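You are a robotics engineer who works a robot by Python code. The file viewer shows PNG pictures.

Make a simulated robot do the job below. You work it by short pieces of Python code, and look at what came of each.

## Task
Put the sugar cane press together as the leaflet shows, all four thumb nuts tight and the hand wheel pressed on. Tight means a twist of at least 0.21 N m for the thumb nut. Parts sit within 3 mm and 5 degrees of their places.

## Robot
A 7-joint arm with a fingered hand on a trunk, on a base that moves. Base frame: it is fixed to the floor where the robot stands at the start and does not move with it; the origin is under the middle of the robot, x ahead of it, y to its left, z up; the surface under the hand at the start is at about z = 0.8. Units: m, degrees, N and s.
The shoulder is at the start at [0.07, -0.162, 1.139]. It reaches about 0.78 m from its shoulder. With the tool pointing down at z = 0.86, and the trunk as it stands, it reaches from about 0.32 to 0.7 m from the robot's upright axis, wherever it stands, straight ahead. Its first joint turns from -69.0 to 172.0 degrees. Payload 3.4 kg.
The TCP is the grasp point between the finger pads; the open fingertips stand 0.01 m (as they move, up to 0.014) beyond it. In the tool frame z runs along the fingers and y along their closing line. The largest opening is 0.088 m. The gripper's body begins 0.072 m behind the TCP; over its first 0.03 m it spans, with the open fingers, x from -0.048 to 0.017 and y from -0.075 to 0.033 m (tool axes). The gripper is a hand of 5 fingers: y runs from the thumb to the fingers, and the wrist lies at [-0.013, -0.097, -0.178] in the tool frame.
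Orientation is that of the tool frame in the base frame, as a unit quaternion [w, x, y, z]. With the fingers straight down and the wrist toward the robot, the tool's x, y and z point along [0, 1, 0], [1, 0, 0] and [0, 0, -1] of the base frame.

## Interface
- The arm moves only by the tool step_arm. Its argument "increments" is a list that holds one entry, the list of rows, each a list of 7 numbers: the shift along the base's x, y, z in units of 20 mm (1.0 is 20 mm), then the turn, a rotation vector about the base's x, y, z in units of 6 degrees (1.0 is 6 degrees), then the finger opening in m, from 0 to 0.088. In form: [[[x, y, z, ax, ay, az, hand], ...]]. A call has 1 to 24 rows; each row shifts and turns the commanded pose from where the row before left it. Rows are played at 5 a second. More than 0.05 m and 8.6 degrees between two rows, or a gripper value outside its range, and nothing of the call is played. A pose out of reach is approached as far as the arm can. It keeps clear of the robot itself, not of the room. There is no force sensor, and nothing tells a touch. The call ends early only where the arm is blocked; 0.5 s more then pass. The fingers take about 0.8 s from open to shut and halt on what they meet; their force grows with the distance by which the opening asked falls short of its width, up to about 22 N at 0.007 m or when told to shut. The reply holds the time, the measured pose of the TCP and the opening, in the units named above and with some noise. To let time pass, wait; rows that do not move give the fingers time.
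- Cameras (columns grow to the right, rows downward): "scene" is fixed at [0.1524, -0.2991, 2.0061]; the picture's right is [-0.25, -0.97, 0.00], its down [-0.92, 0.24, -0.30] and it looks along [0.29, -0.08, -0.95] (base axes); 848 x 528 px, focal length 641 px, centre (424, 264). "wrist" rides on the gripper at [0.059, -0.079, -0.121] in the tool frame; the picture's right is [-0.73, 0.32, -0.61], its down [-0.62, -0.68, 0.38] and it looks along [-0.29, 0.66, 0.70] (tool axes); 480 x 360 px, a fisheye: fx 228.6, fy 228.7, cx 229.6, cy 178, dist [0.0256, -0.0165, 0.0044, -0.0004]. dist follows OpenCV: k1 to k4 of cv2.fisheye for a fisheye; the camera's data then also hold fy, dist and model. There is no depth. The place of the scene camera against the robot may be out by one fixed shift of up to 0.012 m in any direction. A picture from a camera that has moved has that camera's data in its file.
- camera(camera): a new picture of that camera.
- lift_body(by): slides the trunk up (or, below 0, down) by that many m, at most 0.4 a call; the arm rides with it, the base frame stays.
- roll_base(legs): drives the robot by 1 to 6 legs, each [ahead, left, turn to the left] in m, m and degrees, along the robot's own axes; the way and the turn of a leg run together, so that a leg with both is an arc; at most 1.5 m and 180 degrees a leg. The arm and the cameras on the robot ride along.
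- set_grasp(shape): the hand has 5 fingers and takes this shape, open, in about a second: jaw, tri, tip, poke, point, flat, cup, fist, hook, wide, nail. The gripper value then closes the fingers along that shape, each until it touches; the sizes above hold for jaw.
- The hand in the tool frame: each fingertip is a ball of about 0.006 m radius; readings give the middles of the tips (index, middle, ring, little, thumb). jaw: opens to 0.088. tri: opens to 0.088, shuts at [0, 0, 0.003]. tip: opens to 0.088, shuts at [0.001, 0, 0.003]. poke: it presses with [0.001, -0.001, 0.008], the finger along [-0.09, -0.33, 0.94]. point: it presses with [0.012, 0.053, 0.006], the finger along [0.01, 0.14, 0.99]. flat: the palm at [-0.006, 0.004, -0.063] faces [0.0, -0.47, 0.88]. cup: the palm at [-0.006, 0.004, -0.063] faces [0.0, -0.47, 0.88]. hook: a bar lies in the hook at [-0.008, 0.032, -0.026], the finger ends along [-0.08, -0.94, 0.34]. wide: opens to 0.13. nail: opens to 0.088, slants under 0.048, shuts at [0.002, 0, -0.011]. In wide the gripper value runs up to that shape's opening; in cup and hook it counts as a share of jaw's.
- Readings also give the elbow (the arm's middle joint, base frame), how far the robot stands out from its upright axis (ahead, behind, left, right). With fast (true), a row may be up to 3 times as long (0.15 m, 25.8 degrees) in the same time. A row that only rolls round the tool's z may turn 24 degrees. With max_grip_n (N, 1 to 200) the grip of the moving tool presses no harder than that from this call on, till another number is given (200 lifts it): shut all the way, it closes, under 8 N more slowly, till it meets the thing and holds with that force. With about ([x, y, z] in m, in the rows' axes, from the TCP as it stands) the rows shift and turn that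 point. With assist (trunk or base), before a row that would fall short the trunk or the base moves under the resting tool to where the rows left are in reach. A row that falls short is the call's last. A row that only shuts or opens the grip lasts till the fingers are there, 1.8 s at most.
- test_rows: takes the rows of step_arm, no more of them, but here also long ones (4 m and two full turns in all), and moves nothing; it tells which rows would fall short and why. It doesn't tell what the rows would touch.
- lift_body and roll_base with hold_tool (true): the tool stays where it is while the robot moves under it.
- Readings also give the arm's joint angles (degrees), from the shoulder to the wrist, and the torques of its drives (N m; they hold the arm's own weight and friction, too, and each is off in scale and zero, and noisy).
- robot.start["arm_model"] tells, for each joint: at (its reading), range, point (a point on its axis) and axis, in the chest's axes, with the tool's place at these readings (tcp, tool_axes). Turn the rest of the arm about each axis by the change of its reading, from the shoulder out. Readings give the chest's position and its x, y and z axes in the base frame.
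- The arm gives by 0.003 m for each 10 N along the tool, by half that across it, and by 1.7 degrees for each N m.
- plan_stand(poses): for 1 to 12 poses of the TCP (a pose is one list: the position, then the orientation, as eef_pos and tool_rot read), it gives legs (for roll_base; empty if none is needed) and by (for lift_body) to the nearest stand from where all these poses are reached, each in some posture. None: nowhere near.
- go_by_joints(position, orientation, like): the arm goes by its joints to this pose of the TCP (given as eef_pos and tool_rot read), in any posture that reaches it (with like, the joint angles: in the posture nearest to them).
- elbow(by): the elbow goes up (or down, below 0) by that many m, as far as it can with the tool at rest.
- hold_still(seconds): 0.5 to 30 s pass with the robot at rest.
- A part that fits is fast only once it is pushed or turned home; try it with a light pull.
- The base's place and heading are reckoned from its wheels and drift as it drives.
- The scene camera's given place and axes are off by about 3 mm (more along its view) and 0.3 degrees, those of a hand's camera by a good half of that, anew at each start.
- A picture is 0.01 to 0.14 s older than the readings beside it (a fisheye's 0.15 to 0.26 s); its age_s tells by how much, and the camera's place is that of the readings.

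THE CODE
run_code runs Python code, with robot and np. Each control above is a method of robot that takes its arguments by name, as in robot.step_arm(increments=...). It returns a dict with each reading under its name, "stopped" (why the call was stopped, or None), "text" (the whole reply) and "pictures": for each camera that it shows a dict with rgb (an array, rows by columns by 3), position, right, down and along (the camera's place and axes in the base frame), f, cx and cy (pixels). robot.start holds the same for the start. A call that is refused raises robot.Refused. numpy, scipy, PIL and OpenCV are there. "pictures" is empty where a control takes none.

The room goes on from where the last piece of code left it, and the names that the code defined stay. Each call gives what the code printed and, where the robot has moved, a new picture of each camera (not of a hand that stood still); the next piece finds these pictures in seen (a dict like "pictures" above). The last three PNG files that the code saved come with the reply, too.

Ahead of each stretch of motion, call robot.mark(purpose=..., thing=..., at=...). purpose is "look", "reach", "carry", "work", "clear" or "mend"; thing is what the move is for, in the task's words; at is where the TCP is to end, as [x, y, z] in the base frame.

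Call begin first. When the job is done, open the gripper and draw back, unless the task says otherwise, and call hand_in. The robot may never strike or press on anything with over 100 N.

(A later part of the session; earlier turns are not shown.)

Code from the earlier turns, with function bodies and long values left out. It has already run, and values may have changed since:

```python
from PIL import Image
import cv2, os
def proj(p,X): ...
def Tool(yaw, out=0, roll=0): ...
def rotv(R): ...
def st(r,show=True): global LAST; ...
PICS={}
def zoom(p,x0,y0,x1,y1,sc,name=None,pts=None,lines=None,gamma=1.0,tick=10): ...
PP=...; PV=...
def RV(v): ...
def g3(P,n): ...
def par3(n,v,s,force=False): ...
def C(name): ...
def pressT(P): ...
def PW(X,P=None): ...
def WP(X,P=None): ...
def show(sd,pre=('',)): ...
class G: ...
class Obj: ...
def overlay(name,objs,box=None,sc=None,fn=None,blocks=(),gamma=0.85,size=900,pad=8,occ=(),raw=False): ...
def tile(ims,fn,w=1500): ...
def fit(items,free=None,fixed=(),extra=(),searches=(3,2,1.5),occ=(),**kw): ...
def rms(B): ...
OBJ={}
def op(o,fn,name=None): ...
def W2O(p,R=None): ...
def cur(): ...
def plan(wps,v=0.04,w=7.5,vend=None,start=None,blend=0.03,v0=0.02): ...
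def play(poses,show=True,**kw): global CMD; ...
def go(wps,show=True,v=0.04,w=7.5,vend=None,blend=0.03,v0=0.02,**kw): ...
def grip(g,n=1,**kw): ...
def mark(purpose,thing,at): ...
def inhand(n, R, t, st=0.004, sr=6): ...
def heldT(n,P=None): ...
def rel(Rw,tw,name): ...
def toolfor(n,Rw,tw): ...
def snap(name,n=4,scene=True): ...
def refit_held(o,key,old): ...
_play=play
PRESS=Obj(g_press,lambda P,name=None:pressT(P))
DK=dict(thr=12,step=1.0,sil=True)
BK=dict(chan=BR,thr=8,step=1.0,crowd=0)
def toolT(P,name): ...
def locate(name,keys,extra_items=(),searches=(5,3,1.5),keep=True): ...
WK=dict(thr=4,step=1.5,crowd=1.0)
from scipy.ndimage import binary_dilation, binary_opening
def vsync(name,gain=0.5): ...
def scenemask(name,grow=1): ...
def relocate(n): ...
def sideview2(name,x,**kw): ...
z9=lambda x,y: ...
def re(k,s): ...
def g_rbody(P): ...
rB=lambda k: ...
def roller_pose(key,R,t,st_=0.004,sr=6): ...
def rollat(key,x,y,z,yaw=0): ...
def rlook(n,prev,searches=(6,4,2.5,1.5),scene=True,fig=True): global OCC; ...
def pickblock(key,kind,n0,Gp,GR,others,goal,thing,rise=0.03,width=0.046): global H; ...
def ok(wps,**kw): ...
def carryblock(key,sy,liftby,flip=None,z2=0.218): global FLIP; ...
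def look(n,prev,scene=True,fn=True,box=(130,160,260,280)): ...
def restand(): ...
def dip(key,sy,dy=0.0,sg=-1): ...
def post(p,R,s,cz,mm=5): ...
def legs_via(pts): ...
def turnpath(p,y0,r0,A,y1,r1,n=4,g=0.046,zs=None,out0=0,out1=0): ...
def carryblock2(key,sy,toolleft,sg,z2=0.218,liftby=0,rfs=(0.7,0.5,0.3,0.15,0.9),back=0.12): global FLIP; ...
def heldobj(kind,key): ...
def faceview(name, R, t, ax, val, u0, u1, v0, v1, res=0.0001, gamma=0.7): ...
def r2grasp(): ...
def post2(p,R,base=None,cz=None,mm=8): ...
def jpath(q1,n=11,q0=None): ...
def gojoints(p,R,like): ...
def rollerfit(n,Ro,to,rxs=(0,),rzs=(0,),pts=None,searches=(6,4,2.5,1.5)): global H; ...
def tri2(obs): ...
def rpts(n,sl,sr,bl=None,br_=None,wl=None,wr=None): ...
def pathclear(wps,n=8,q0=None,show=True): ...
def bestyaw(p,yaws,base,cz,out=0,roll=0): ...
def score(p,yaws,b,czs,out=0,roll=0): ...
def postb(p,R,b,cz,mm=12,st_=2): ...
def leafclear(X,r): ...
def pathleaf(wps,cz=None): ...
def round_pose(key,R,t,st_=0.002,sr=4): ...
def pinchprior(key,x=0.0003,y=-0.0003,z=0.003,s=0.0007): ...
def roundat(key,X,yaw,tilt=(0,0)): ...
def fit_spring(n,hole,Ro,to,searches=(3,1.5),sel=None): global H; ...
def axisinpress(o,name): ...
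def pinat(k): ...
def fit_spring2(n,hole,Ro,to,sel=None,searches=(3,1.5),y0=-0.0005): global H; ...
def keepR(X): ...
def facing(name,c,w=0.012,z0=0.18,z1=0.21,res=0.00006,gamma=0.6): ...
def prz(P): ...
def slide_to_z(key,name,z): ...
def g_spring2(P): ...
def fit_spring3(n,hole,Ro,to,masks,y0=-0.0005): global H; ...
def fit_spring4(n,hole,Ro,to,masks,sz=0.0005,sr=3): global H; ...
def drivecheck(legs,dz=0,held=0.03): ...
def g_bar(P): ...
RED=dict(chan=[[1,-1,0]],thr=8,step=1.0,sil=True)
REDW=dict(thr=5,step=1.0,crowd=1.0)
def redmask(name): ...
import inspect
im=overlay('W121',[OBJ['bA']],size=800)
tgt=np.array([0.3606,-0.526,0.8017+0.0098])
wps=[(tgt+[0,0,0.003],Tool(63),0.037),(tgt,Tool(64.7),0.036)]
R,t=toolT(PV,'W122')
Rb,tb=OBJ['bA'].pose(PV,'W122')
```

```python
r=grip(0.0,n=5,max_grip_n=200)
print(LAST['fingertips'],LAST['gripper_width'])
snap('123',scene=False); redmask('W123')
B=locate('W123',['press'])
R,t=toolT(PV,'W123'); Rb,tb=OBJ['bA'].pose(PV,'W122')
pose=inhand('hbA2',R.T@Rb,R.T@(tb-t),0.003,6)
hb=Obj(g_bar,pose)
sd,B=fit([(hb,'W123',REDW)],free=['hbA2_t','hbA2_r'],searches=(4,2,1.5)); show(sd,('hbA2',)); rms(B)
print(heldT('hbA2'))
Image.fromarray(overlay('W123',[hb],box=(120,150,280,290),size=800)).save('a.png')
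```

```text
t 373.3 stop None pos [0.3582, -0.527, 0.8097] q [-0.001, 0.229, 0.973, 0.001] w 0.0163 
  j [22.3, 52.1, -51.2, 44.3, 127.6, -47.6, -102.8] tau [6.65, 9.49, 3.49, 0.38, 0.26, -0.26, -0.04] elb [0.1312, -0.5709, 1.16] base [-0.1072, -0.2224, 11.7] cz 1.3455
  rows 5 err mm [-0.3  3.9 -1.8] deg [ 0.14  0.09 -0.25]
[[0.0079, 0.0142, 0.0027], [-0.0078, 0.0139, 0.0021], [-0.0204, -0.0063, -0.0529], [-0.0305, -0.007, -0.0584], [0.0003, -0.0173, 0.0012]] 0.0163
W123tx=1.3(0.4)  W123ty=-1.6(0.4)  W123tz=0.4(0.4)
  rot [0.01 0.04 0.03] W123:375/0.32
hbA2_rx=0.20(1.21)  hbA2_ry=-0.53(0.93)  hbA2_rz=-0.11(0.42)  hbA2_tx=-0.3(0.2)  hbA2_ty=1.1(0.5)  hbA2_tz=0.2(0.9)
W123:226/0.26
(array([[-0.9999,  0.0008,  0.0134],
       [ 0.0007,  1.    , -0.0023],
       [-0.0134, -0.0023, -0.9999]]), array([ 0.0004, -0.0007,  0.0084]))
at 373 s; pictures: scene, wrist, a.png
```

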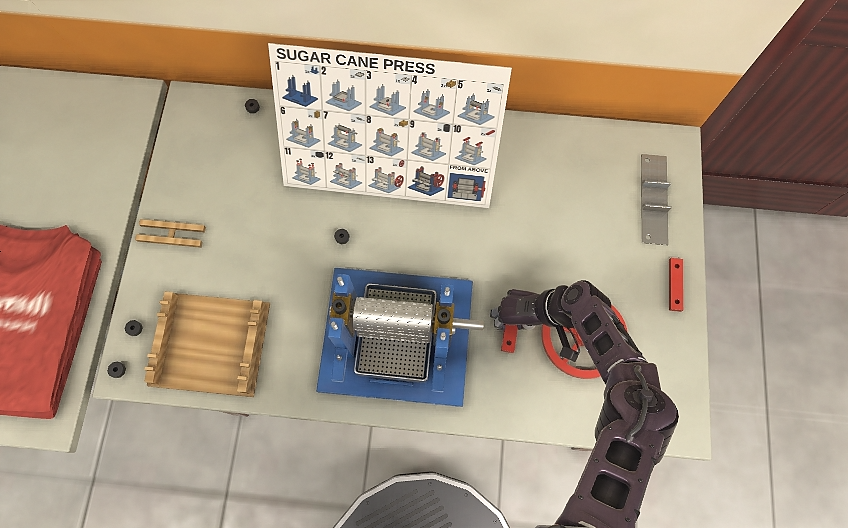

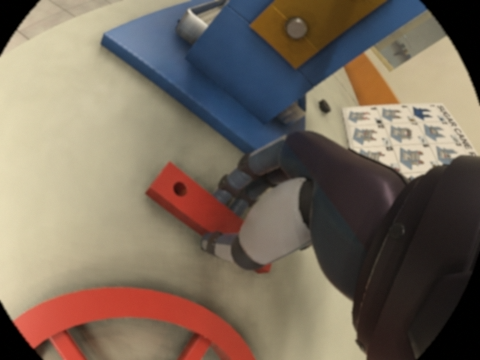

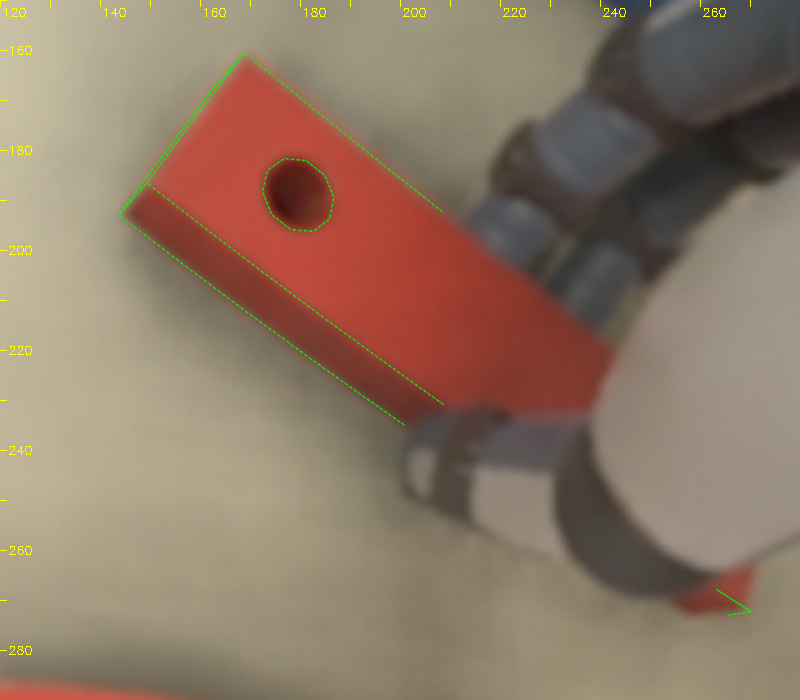

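```python
tl=PW([0,0.085,0.2087+0.0084]); mark('carry','red bar',tl)
p,R=cur()
go([(p+[0,0,0.012],R,0.0),(p+[0,-0.002,0.05],R,0.0)],v=0.015,v0=0.004)
print(LAST['fingertips'],LAST['gripper_width'])
snap('124',scene=False); redmask('W124')
B=locate('W124',['press'])
Rh,th=heldT('hbA2'); hb.pose=inhand('hbA3',Rh,th,0.0015,4)
sd,B=fit([(hb,'W124',REDW)],free=['hbA3_t','hbA3_r'],searches=(4,2,1.5)); show(sd,('hbA3',)); rms(B)
print(heldT('hbA3'))
Image.fromarray(overlay('W124',[hb],box=(120,150,280,290),size=800)).save('a.png')
```

```text
t 374.5 stop None pos [0.3573, -0.5287, 0.8608] q [-0.001, 0.229, 0.973, 0.0] w 0.0159 
  j [20.1, 62.6, -51.6, 62.0, 125.5, -43.6, -91.5] tau [7.57, 10.06, 4.91, 0.38, 0.53, -0.17, -0.03] elb [0.1178, -0.6077, 1.1981] base [-0.1072, -0.2224, 11.7] cz 1.3455
  rows 4 err mm [-1.2  4.2 -0.7] deg [ 0.03  0.11 -0.25]
[[0.0079, 0.0142, 0.0027], [-0.0074, 0.0145, 0.0033], [-0.021, -0.0045, -0.0538], [-0.0311, -0.0066, -0.0577], [0.0003, -0.0173, 0.0012]] 0.0159
W124tx=1.2(0.3)  W124ty=-1.0(0.3)  W124tz=-2.6(0.3)
  rot [ 0.01  0.06 -0.03] W124:459/0.38
hbA3_rx=0.41(1.36)  hbA3_ry=-0.31(0.93)  hbA3_rz=1.20(0.45)  hbA3_tx=0.3(0.2)  hbA3_ty=0.1(0.5)  hbA3_tz=-0.2(0.8)
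W124:159/0.25
(array([[-0.9996,  0.0219,  0.0188],
       [ 0.0217,  0.9997, -0.0094],
       [-0.019 , -0.009 , -0.9998]]), array([ 0.0001, -0.0006,  0.0086]))
at 374 s; pictures: scene, wrist, a.png
```

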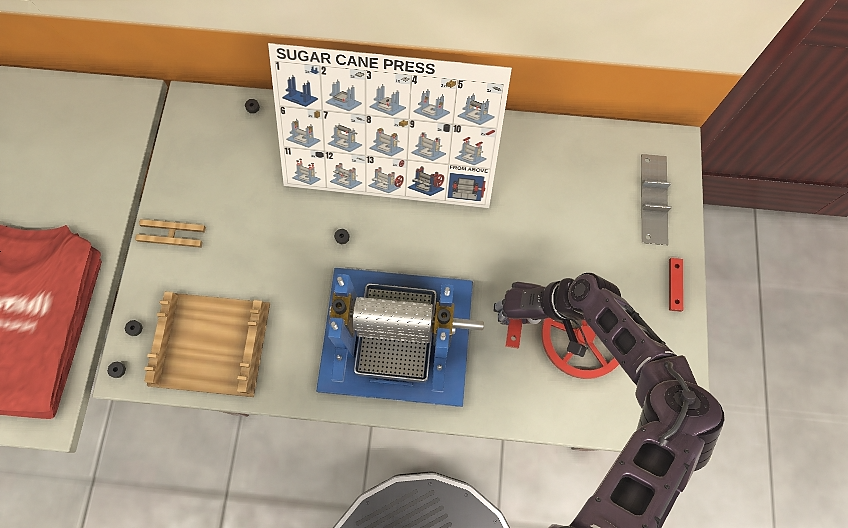

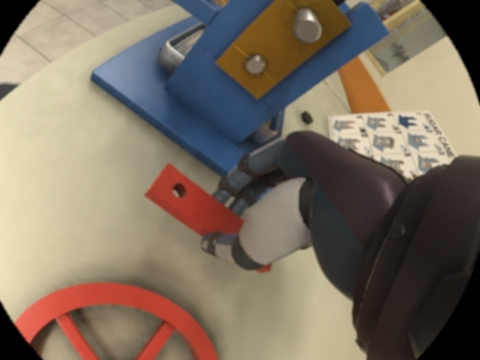

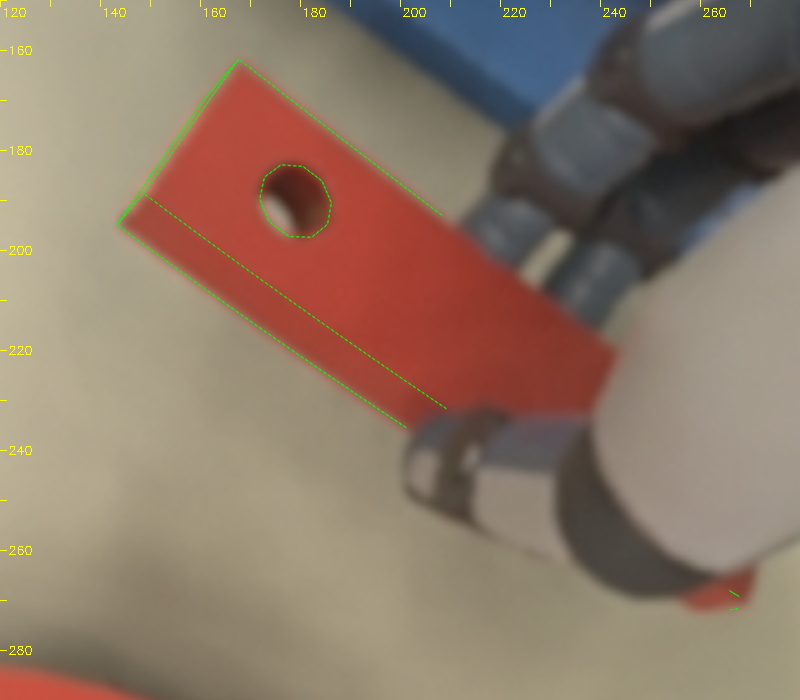

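```python
Rp,tp=pressT(PV)
print({k:round(v,4) for k,v in PV.items() if k.startswith('p') and not k.startswith('pl')})
def barp(key,sy,z,pitch=0,dx=0,dy=0,yaw=0,flip=False):
    Rw=Rp@RV(np.radians([0,pitch,yaw+(180 if flip else 0)])) if not flip else Rp@RV(np.radians([0,pitch,0]))@RV(np.radians([0,0,180+yaw]))
    return toolfor(key,Rw,PW([dx,sy*0.085+dy,z]))
out=barp('hbA3',1,0.248); print(out)
```

```text
{'pr_x': np.float64(0.3965), 'pr_y': np.float64(-0.3086), 'pr_a': np.float64(-20.2322)}
(array([ 0.4264, -0.2283,  1.0583]), array([[-0.9304,  0.3661, -0.0209],
       [ 0.3662,  0.9305, -0.0019],
       [ 0.0188, -0.0094, -0.9998]]))
at 374 s; pictures: none, as the robot has not moved
```

```python
vsync('W124',0.5)
p,R=cur(); H,RH=barp('hbA3',1,0.246,-3)
a=PW([0.035,-0.222,0.15]); b=PW([0.015,-0.20,0.265]); c=PW([0,-0.10,0.28]); d=PW([0,0.06,0.275])
wps=[(a,Tool(65),0.0),(b,Tool(67),0.0),(c,Tool(69),0.0),(d,RH,0.0),(H+[0,0,0.008],RH,0.0),(H,RH,0.0)]
print(ok(wps)); pathclear(wps)
```

```text
vsync mm [ 0.8  2.2 -4.1] deg [-0.04  0.24 -0.16]
(True, 'every row is in reach')
  clear [93, 109, 129, 152, 169, 165, 146, 133, 124, 123, 131, 134, 119, 107] margin 16 err 0 end q [ 50.  44. -53.  97.  71. -64. -16.]
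at 374 s; pictures: scene, wrist
```

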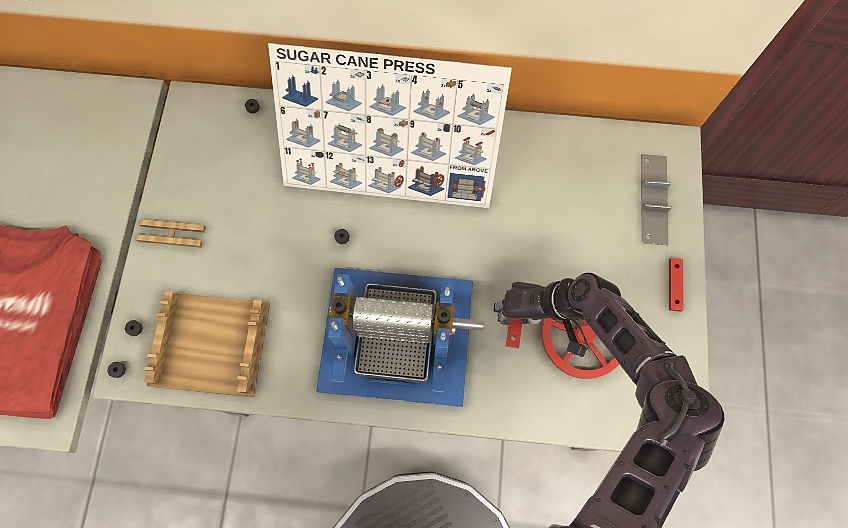

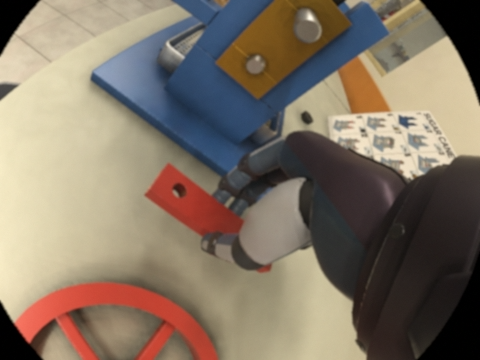

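```python
go(wps,v=0.035,vend=0.008)
print(LAST['fingertips'],LAST['gripper_width'])
snap('125'); redmask('W125')
def barmask(name,o):
    R,t=o.pose(PV,name); X=np.array([[sx*0.054,sy*0.0135,z] for sx in(1,-1) for sy in (1,-1) for z in(-0.001,0.012)])@R.T+t
    u=proj(C(name),X).astype(np.float32); m=np.zeros((360,480),np.uint8); cv2.fillConvexPoly(m,cv2.convexHull(u).round().astype(np.int32),1); return m>0
def seebar(n,key,old,o,locs=('press',)):
    name='W'+n; redmask(name)
    Rh,th=heldT(old); o.pose=inhand(key,Rh,th,0.0008,2)
    sd,B=fit([(o,name,REDW)],free=[key+'_t',key+'_r'],searches=(4,2,1.5)); show(sd,(key,)); rms(B)
    PICS[name]['mask']=PICS[name]['mask']|barmask(name,o)
    locate(name,list(locs))
    R,t=o.pose(PV,name)
    for s in(-1,1):
        print(' hole',s,'bottom',(WP(R@np.array([s*0.0361,0,0])+t)*1e3).round(1),'top',(WP(R@np.array([s*0.0361,0,0.0111])+t)*1e3).round(1))
    print(' rot',np.degrees(rotv(pressT(PV)[0].T@R)).round(2))
seebar('125','hbA4','hbA3',hb)
Image.fromarray(overlay('W125',[hb,PRESS],box=(110,130,290,300),size=900)).save('a.png')
```

```text
t 378.7 stop None pos [0.4275, -0.2324, 1.0561] q [0.015, 0.196, 0.981, -0.004] w 0.0162 
  j [50.8, 44.0, -54.3, 97.3, 70.7, -62.6, -14.9] tau [12.18, 3.82, 6.42, 2.27, 0.0, 0.65, -0.02] elb [0.2229, -0.5193, 1.2094] base [-0.1072, -0.2224, 11.7] cz 1.3463
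  rows 16 err mm [-1.3  1.7 -0.2] deg [ 0.39 -0.   -0.16]
[[0.0063, 0.0145, 0.0021], [-0.0076, 0.0147, 0.0029], [-0.0209, -0.0042, -0.0544], [-0.0304, -0.0046, -0.0585], [-0.0008, -0.0158, 0.0027]] 0.0162
hbA4_rx=-0.45(0.99)  hbA4_ry=0.35(0.60)  hbA4_rz=-1.71(0.34)  hbA4_tx=1.1(0.2)  hbA4_ty=-0.1(0.3)  hbA4_tz=-0.4(0.5)
W125:222/0.22
W125tx=1.3(0.3)  W125ty=-1.3(0.4)  W125tz=0.7(0.5)
  rot [ 0.03  0.02 -0.02] W125:285/0.29
 hole -1 bottom [-34.4  86.2 243.6] top [-34.9  86.3 254.7]
 hole 1 bottom [ 37.7  83.9 246.8] top [ 37.2  84.  257.9]
 rot [-0.15 -2.53 -1.82]
at 379 s; pictures: scene, wrist, a.png
```

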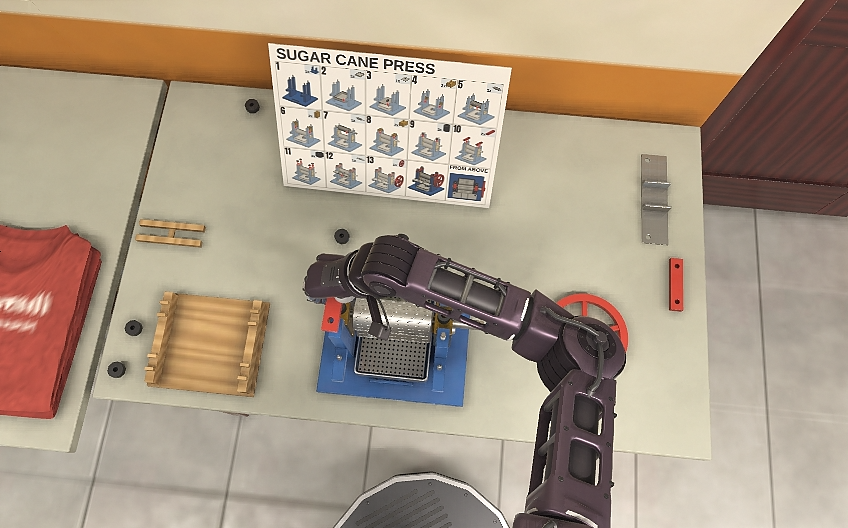

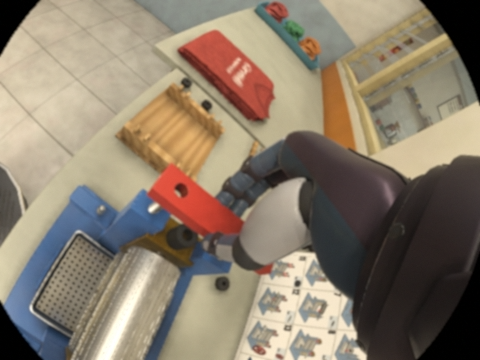

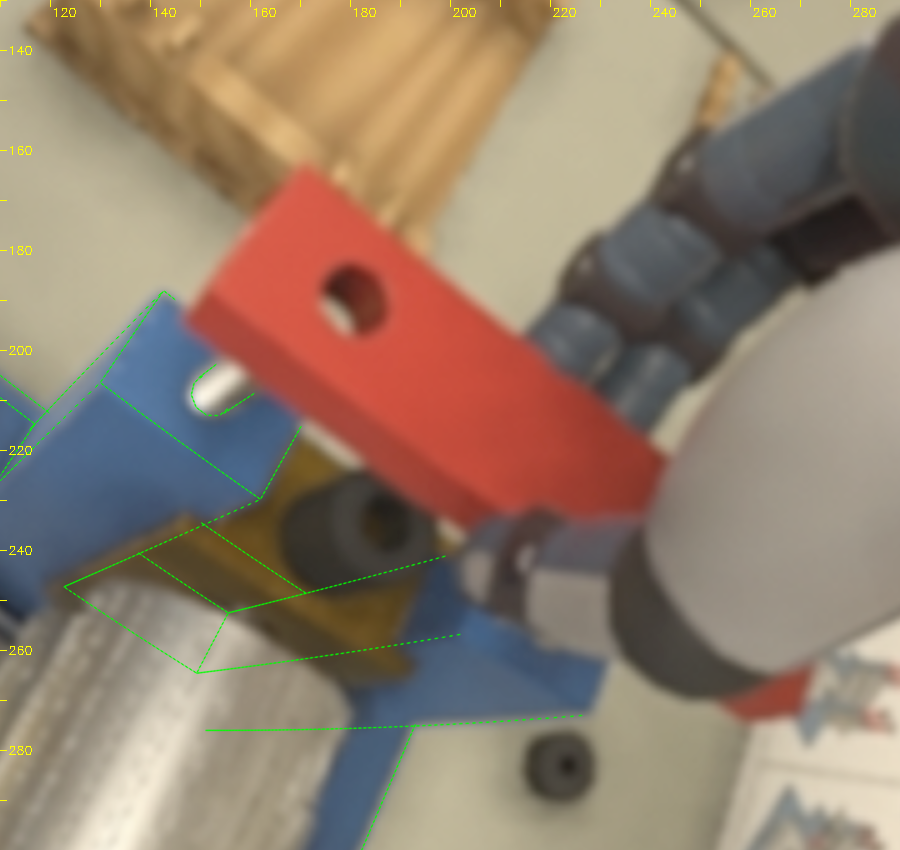

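```python
def ring(c,r,R=np.eye(3),n=40): 
    a=np.linspace(0,2*np.pi,n); return np.array(c)+(np.c_[np.cos(a),np.sin(a),0*a]*r)@R.T
def studlines(name,sx,sy,r=0.004,zs=(0.2087,0.2358)):
    return [(proj(C(name),np.array([PW(x) for x in ring([sx*0.0361,sy*0.085,z],r)])),(0,255,0)) for z in zs]
def holelines(name,o,ss=(-1,1)):
    R,t=o.pose(PV,name); return [(proj(C(name),ring([s*0.0361,0,z],0.005)@R.T+t),(0,255,255)) for s in ss for z in(0,0.0111)]
im1=zoom(PICS['W125'],135,170,205,230,12,lines=studlines('W125',-1,1)+holelines('W125',hb))
im2=zoom(PICS['W125'],135,170,205,230,12)
im3=zoom(PICS['S125'],305,290,365,345,13,lines=studlines('S125',-1,1)+holelines('S125',hb))
tile([im1,im2,im3],'a.png',1700)
print({k:round(v,4) for k,v in PV.items() if k.startswith(('sd','stu','po_','ch_'))})
```

```text
{}
at 379 s; pictures: a.png
```

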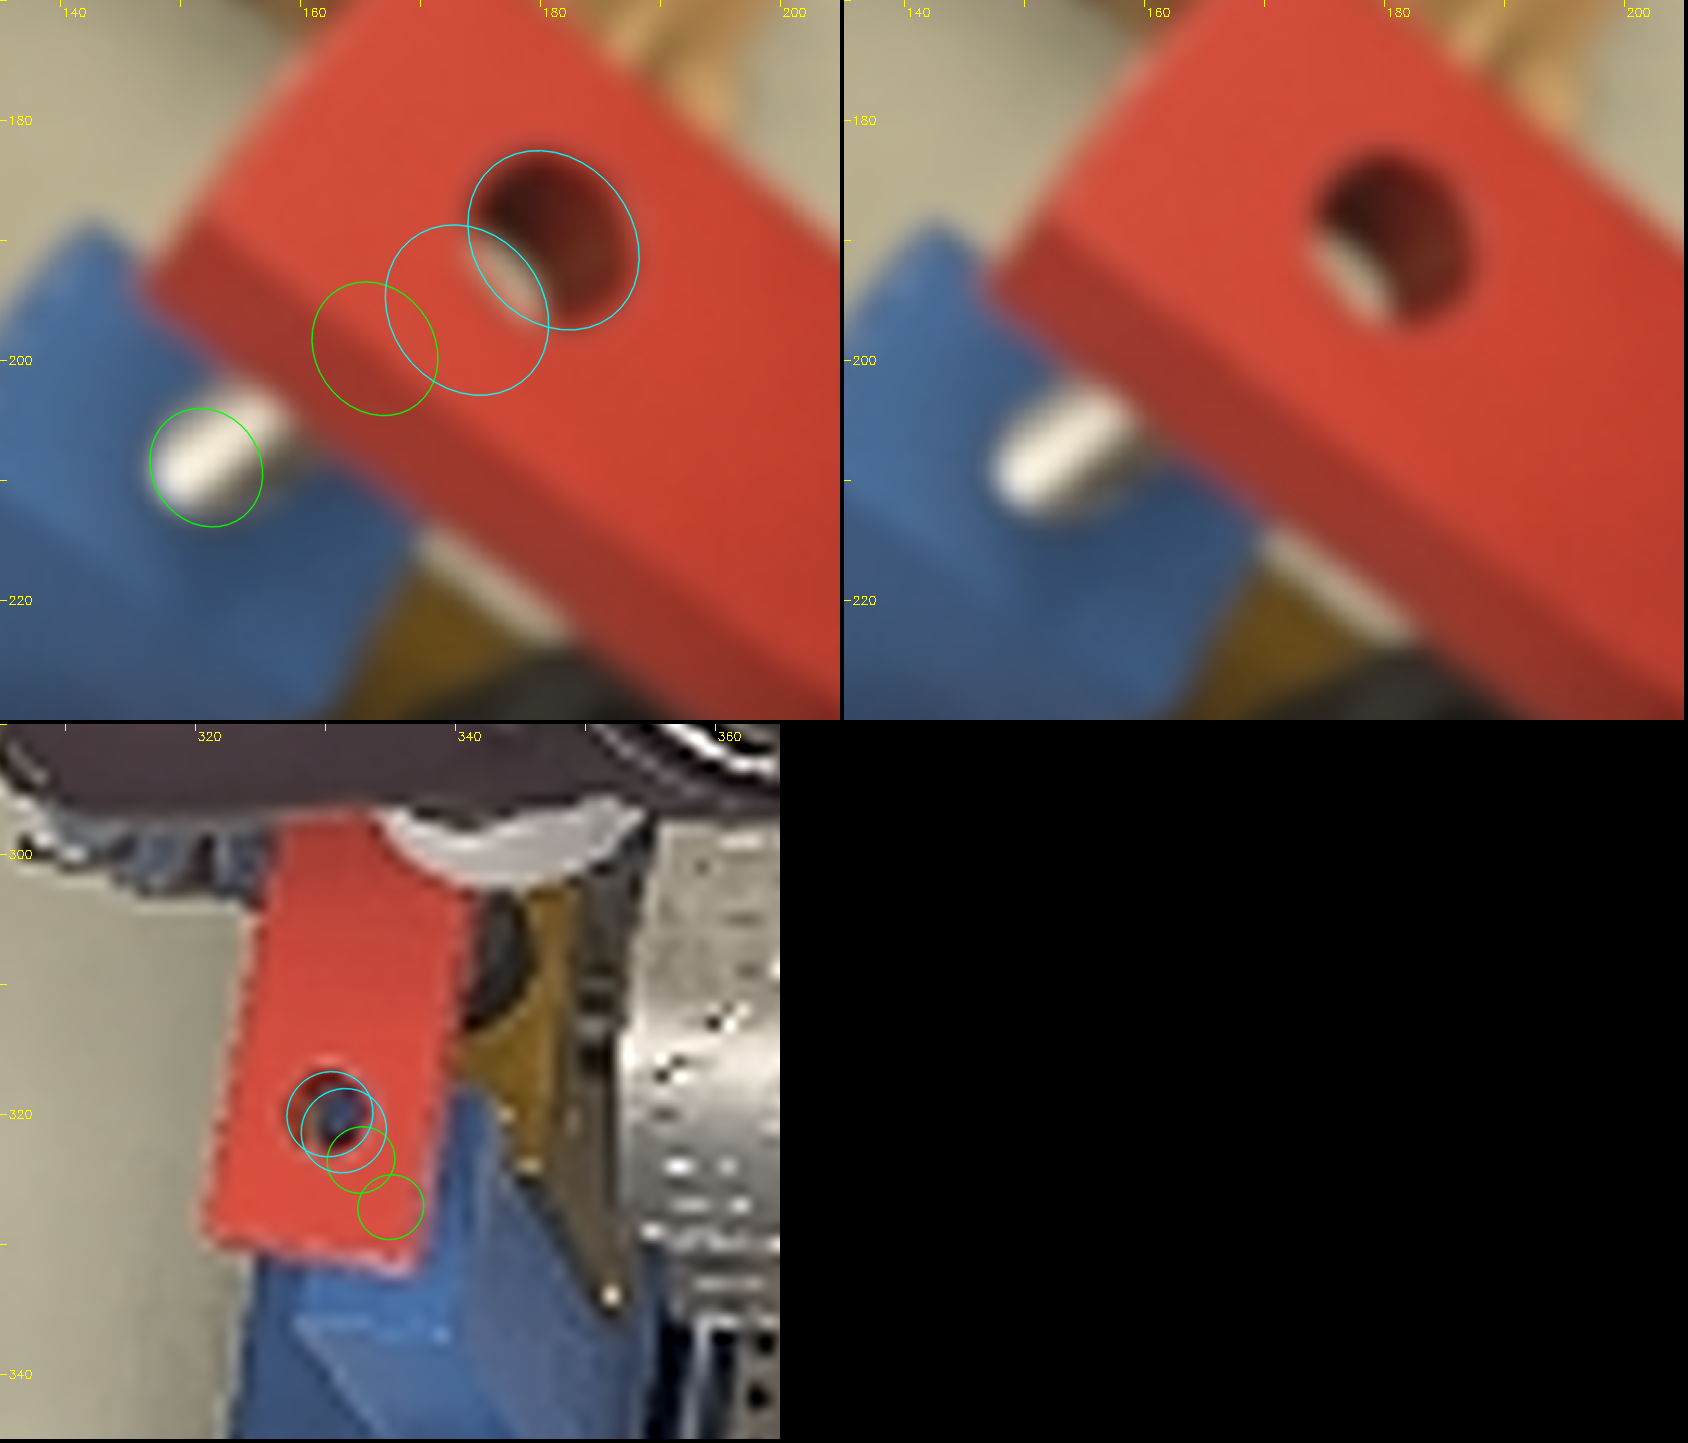

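```python
vsync('W125',0.7)
H,RH=barp('hbA4',1,0.2395,-2.5)
go([(H,RH,0.0)],v=0.004,v0=0.004)
print(LAST['fingertips'],LAST['gripper_width'])
snap('126'); seebar('126','hbA5','hbA4',hb)
def barview(n,o,sx=-1,sy=1,fn='a.png'):
    u=proj(C('W'+n),PW([sx*0.0361,sy*0.085,0.228])); s=proj(C('S'+n),PW([sx*0.0361,sy*0.085,0.235]))
    im1=zoom(PICS['W'+n],u[0]-35,u[1]-30,u[0]+35,u[1]+30,8,lines=studlines('W'+n,sx,sy)+holelines('W'+n,o))
    im2=zoom(PICS['W'+n],u[0]-35,u[1]-30,u[0]+35,u[1]+30,8)
    im3=zoom(PICS['S'+n],s[0]-20,s[1]-20,s[0]+20,s[1]+20,12)
    tile([im1,im2,im3],fn,1700)
barview('126',hb)
```

```text
vsync mm [ 0.6 -0.1 -0.4] deg [ 0.28  0.01 -0.1 ]
t 379.3 stop None pos [0.4266, -0.2312, 1.0508] q [0.013, 0.181, 0.983, -0.004] w 0.0162 
  j [50.3, 43.9, -54.5, 96.6, 71.9, -62.1, -17.5] tau [12.08, 3.34, 5.97, 2.51, 0.14, 0.6, 0.0] elb [0.2236, -0.5181, 1.2064] base [-0.1072, -0.2224, 11.7] cz 1.3463
  rows 2 err mm [-1.1  2.6  0.6] deg [ 0.01  0.23 -0.16]
[[0.0063, 0.0145, 0.0021], [-0.0072, 0.0153, 0.0025], [-0.0209, -0.0042, -0.0544], [-0.0304, -0.0046, -0.0585], [-0.0019, -0.0164, 0.0019]] 0.0162
hbA5_rx=-0.76(1.01)  hbA5_ry=-1.27(0.94)  hbA5_rz=1.96(0.60)  hbA5_tx=0.8(0.2)  hbA5_ty=-0.0(0.4)  hbA5_tz=0.1(0.6)
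W126:211/0.30
W126tx=0.8(0.3)  W126ty=-1.4(0.4)  W126tz=1.4(0.5)
  rot [ 0.03  0.01 -0.13] W126:262/0.54
 hole -1 bottom [-35.7  82.9 239.3] top [-36.4  83.1 250.4]
 hole 1 bottom [ 36.4  85.2 243.8] top [ 35.7  85.3 254.9]
 rot [-0.81 -3.59  1.74]
at 379 s; pictures: scene, wrist, a.png
```

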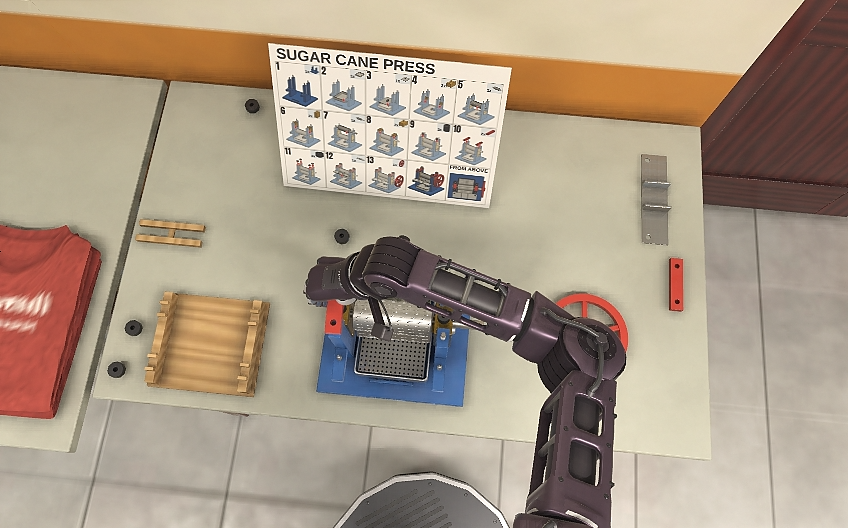

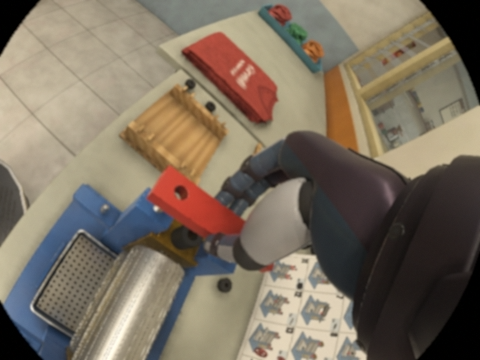

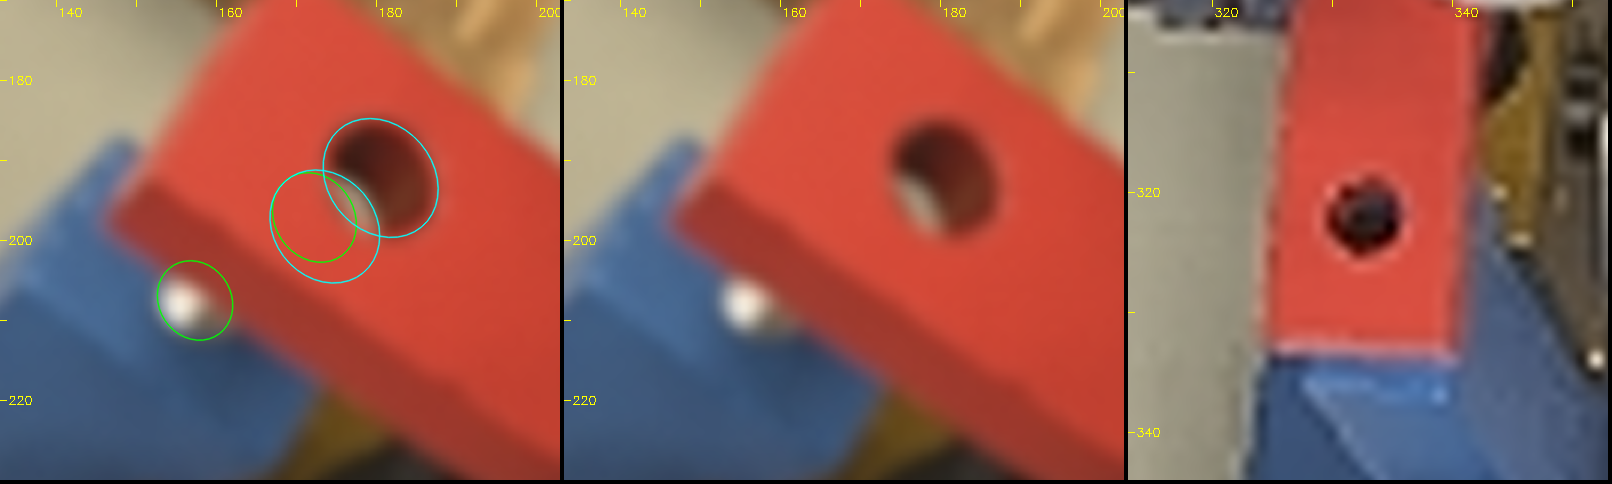

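```python
snap('127'); seebar('127','hbA6','hbA5',hb); barview('127',hb)
print(PICS['W127']['read']['fingertips'],PICS['W127']['read']['time_s'])
```

```text
hbA6_rx=-0.21(1.00)  hbA6_ry=0.26(0.85)  hbA6_rz=0.62(0.46)  hbA6_tx=-0.1(0.2)  hbA6_ty=0.2(0.4)  hbA6_tz=-0.0(0.6)
W127:215/0.32
W127tx=0.8(0.3)  W127ty=-1.4(0.4)  W127tz=1.4(0.5)
  rot [ 0.03  0.01 -0.13] W127:260/0.51
 hole -1 bottom [-35.8  82.8 239.4] top [-36.4  83.  250.5]
 hole 1 bottom [ 36.3  85.8 243.6] top [ 35.6  86.  254.7]
 rot [-1.04 -3.33  2.35]
[[0.0063, 0.0145, 0.0021], [-0.0072, 0.0153, 0.0025], [-0.0209, -0.0042, -0.0544], [-0.0304, -0.0046, -0.0585], [-0.0019, -0.0164, 0.0019]] 379.3
at 379 s; pictures: a.png
```

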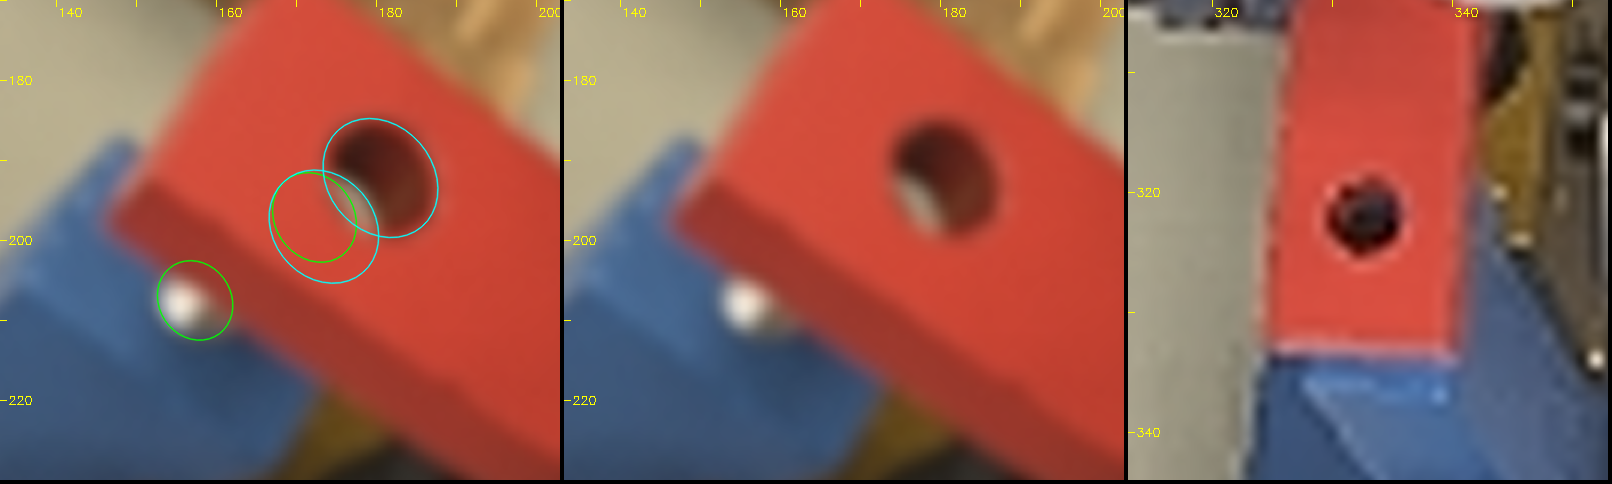

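```python
def scenebar(n,o,key,sy=1):
    R,t=o.pose(PV,'W'+n); x=WP(t); rv=np.degrees(rotv(pressT(PV)[0].T@R))
    par3(key+'_t',x,0.003,True); par3(key+'_r',rv,3,True); PP[key+'_tz']=(x[2],0.0007); PP[key+'_rx']=(rv[0],0.5); PP[key+'_ry']=(rv[1],0.5)
    def pose(P,name=None):
        Rp,tp=pressT(P); return Rp@RV(np.radians(g3(P,key+'_r'))),Rp@g3(P,key+'_t')+tp
    ob=Obj(g_bar,pose); name='S'+n
    im=PICS[name]['rgb'].astype(float); rd=((im[...,0]-im[...,1])/(im.sum(2)+20)>0.15); PICS[name]['mask']=~binary_dilation(binary_opening(rd,iterations=2),iterations=3)
    sd,B=fit([(ob,name,dict(chan=[[1,-1,0]],thr=8,step=1.0,sil=True))],free=[key+'_t',key+'_r'],searches=(2.5,2,1.5)); rms(B)
    R,t=ob.pose(PV)
    for s in(-1,1): print(' scene hole',s,'bottom',(WP(R@np.array([s*0.0361,0,0])+t)*1e3).round(1))
    print(' rot',g3(PV,key+'_r').round(2),[round(sd[k],2) for k in sd if k.startswith(key+'_r')]); del PICS[name]['mask']; return ob
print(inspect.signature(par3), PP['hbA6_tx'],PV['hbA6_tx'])
```

```text
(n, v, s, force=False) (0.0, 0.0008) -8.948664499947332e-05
at 379 s; pictures: none, as the robot has not moved
```

```python
ob=scenebar('127',hb,'sb127')
im1=overlay('S127',[ob],box=(312,295,355,340),size=700)
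hb4=Obj(g_bar,lambda P,name:(lambda Rt,tt,Ro,to:(Rt@Ro,Rt@to+tt))(*toolT(P,name),*heldT('hbA4',P)))
ob=scenebar('125',hb4,'sb125')
im2=overlay('S125',[ob],box=(312,295,355,340),size=700)
tile([im1,im2],'a.png')
```

```text
S127:88/0.56
 scene hole -1 bottom [-36.5  83.  239.3]
 scene hole 1 bottom [ 35.5  85.9 243.7]
 rot [-0.95 -3.52  2.27] [np.float64(0.5), np.float64(0.49), np.float64(1.01)]
S125:90/0.31
 scene hole -1 bottom [-34.2  86.8 243.5]
 scene hole 1 bottom [ 37.9  84.4 246.9]
 rot [-0.1  -2.72 -1.89] [np.float64(0.5), np.float64(0.49), np.float64(1.0)]
at 379 s; pictures: a.png
```

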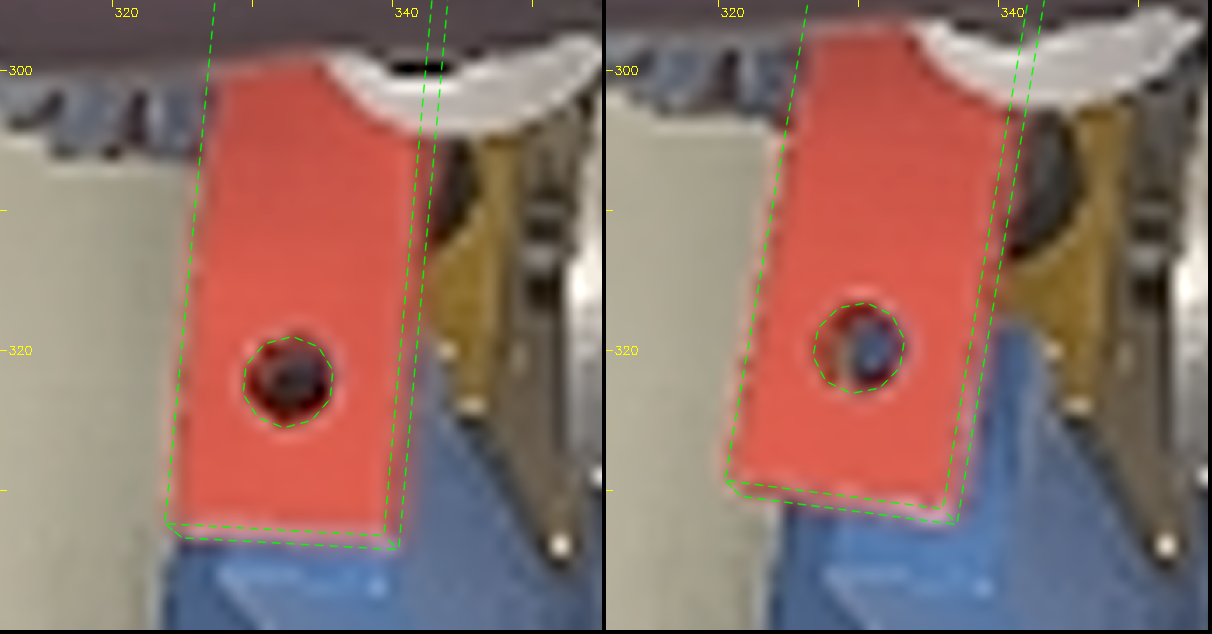

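```python
def nudge(d=(0,0,0),rot=(0,0,0),about=None,n=1,g=None,**kw):
    p,R=cur(); Rp_,tp_=pressT(PV); Q=RV(Rp_@np.radians(rot)); c=p if about is None else about
    p2=c+Q@(p-c)+Rp_@np.array(d,float); R2=Q@R; g=CMD[2] if g is None else g
    ps=[]
    for i in range(1,n+1):
        s=i/n; Qs=RV(Rp_@np.radians(rot)*s); ps.append((*W2O(c+Qs@(p-c)+Rp_@np.array(d,float)*s,Qs@R),g))
    return ps
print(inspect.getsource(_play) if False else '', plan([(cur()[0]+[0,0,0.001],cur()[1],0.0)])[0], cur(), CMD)
```

```text
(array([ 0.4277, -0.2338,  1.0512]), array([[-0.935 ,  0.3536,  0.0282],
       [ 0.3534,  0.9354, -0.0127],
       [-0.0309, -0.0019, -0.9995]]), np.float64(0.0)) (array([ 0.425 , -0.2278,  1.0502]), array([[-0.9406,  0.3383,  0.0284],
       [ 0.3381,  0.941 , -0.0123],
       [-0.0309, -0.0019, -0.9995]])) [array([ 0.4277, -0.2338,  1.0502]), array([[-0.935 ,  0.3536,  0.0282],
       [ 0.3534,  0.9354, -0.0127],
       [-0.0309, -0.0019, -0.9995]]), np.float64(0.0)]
at 379 s; pictures: none, as the robot has not moved
```

```python
def nudge(d=(0,0,0),rot=(0,0,0),about=None,g=None,base=None):
    p,R=cur() if base is None else base[:2]; Rp_,tp_=pressT(PV); Q=RV(Rp_@np.radians(rot)); c=p if about is None else about
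    return (c+Q@(p-c)+Rp_@(np.array(d,float)*1e-3),Q@R,CMD[2] if g is None else g)
w=nudge((0.0,0.7,-1.2),(0.5,0.5,-2.0))
go([w],v=0.002,v0=0.002,w=1.5,max_grip_n=10)
r=grip(0.0,n=2)
print(LAST['fingertips'],LAST['gripper_width'])
snap('128'); seebar('128','hbA7','hbA6',hb); barview('128',hb); ob=scenebar('128',hb,'sb128')
```

```text
t 380.2 stop None pos [0.4267, -0.2338, 1.05] q [0.012, 0.196, 0.981, 0.001] w 0.0165 
  j [49.6, 44.2, -54.1, 97.2, 71.0, -61.3, -15.5] tau [12.23, 3.55, 6.12, 2.03, 0.07, 0.54, -0.01] elb [0.2224, -0.52, 1.2076] base [-0.1072, -0.2224, 11.7] cz 1.3463
  rows 2 err mm [-1.3 -0.7  1. ] deg [-0.03 -0.05  0.11]
t 380.8 stop None pos [0.4268, -0.2337, 1.0501] q [0.013, 0.196, 0.981, 0.001] w 0.0174 
  j [49.6, 44.2, -54.1, 97.2, 71.0, -61.3, -15.6] tau [12.4, 3.26, 6.1, 2.41, 0.1, 0.58, -0.01] elb [0.2206, -0.5187, 1.2066] base [-0.1072, -0.2224, 11.7] cz 1.3463
  rows 2 err mm [-1.2 -0.6  1.1] deg [-0.05 -0.17  0.11]
[[0.0069, 0.0136, 0.0036], [-0.007, 0.0153, 0.0027], [-0.0209, -0.0042, -0.0544], [-0.0304, -0.0046, -0.0585], [-0.0017, -0.0165, 0.003]] 0.0174
hbA7_rx=1.19(1.01)  hbA7_ry=-0.65(0.90)  hbA7_rz=-0.68(0.57)  hbA7_tx=-0.7(0.2)  hbA7_ty=-0.7(0.4)  hbA7_tz=0.1(0.6)
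W128:216/0.22
W128tx=-0.3(0.3)  W128ty=-1.1(0.4)  W128tz=0.2(0.5)
  rot [ 0.01  0.03 -0.03] W128:247/0.22
 hole -1 bottom [-36.3  82.9 236.7] top [-37.1  82.7 247.8]
 hole 1 bottom [ 35.7  83.  241.3] top [ 35.   82.8 252.4]
 rot [ 0.68 -3.68  0.11]
S128:119/0.52
 scene hole -1 bottom [-36.8  83.  236.6]
 scene hole 1 bottom [ 35.2  84.4 241.5]
 rot [ 0.88 -3.86  1.16] [np.float64(0.49), np.float64(0.49), np.float64(0.87)]
at 381 s; pictures: scene, wrist, a.png
```

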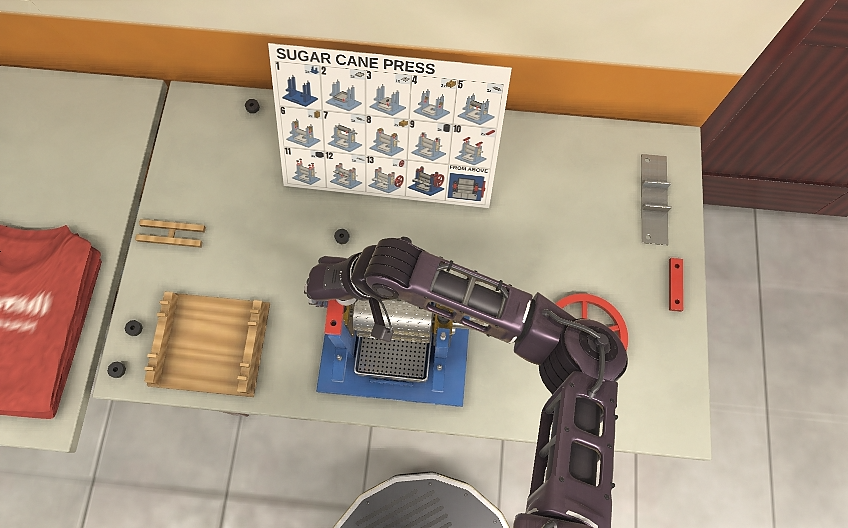

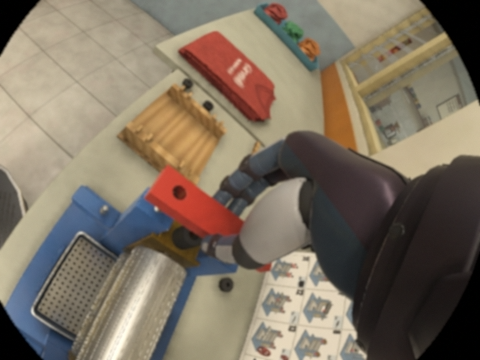

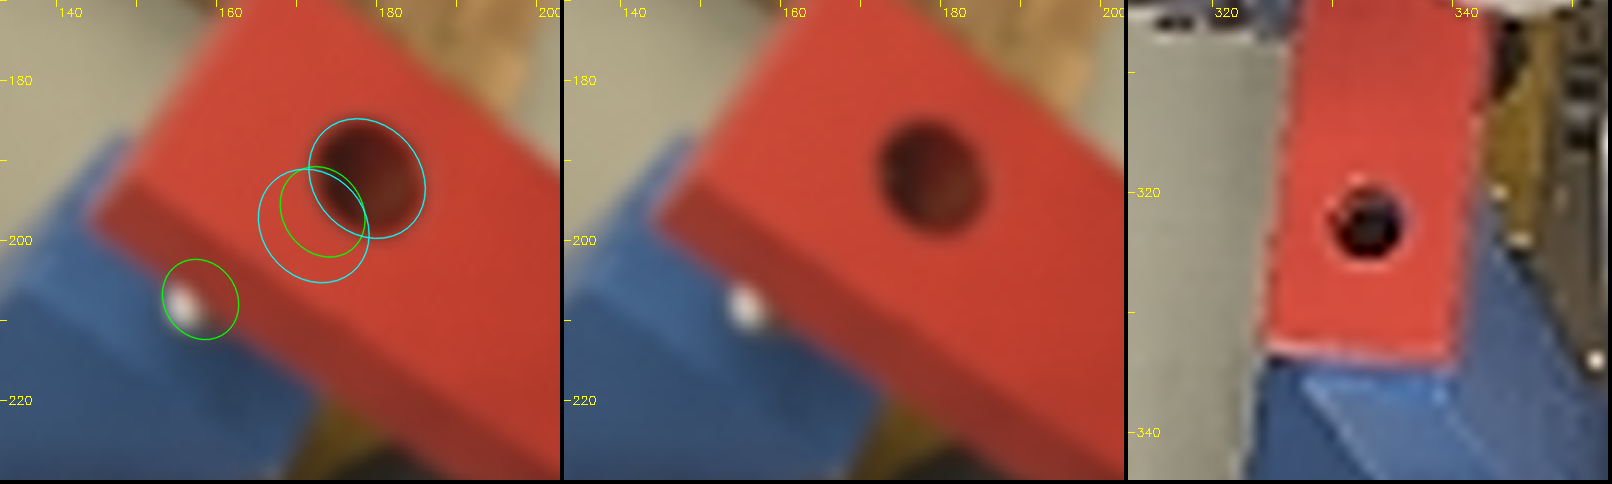

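```python
w=nudge((0.4,2.1,0.0),(0,0,-0.3))
go([w,w],v=0.002,v0=0.002,w=1.5); r=grip(0.0,n=1)
print(LAST['fingertips'],LAST['gripper_width'])
snap('129'); seebar('129','hbA8','hbA7',hb); barview('129',hb); ob=scenebar('129',hb,'sb129')
```

```text
t 381.7 stop None pos [0.428, -0.2304, 1.0499] q [0.011, 0.199, 0.98, 0.002] w 0.0178 
  j [49.8, 43.6, -54.2, 96.7, 70.5, -61.3, -15.0] tau [11.85, 3.77, 6.34, 2.23, 0.08, 0.6, 0.0] elb [0.2242, -0.5177, 1.2038] base [-0.1072, -0.2224, 11.7] cz 1.3463
  rows 2 err mm [-1.1  0.9  0.9] deg [0.11 0.03 0.06]
t 382.0 stop None pos [0.4279, -0.2305, 1.0498] q [0.011, 0.2, 0.98, 0.002] w 0.0177 
  j [49.8, 43.6, -54.2, 96.7, 70.5, -61.3, -15.0] tau [12.4, 3.62, 6.26, 2.22, 0.12, 0.51, 0.0] elb [0.2205, -0.5171, 1.206] base [-0.1072, -0.2224, 11.7] cz 1.3463
  rows 1 err mm [-1.2  0.8  0.8] deg [ 0.11  0.04 -0.06]
[[0.0069, 0.0136, 0.0036], [-0.0078, 0.0139, 0.0025], [-0.0209, -0.0042, -0.0544], [-0.0304, -0.0046, -0.0585], [-0.0001, -0.018, 0.0031]] 0.0177
hbA8_rx=-0.32(1.01)  hbA8_ry=1.91(0.81)  hbA8_rz=-1.03(0.35)  hbA8_tx=-0.7(0.2)  hbA8_ty=0.2(0.3)  hbA8_tz=0.0(0.6)
W129:222/0.29
W129tx=0.5(0.3)  W129ty=-1.5(0.4)  W129tz=0.6(0.6)
  rot [0.02 0.01 0.01] W129:271/0.31
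 hole -1 bottom [-36.4  87.4 237.3] top [-36.7  87.4 248.4]
 hole 1 bottom [ 35.8  85.5 239.4] top [ 35.4  85.5 250.5]
 rot [ 0.28 -1.68 -1.49]
S129:76/0.19
 scene hole -1 bottom [-35.8  87.9 237.3]
 scene hole 1 bottom [ 36.3  86.2 239.4]
 rot [ 0.34 -1.68 -1.35] [np.float64(0.5), np.float64(0.5), np.float64(1.01)]
at 382 s; pictures: scene, wrist, a.png
```

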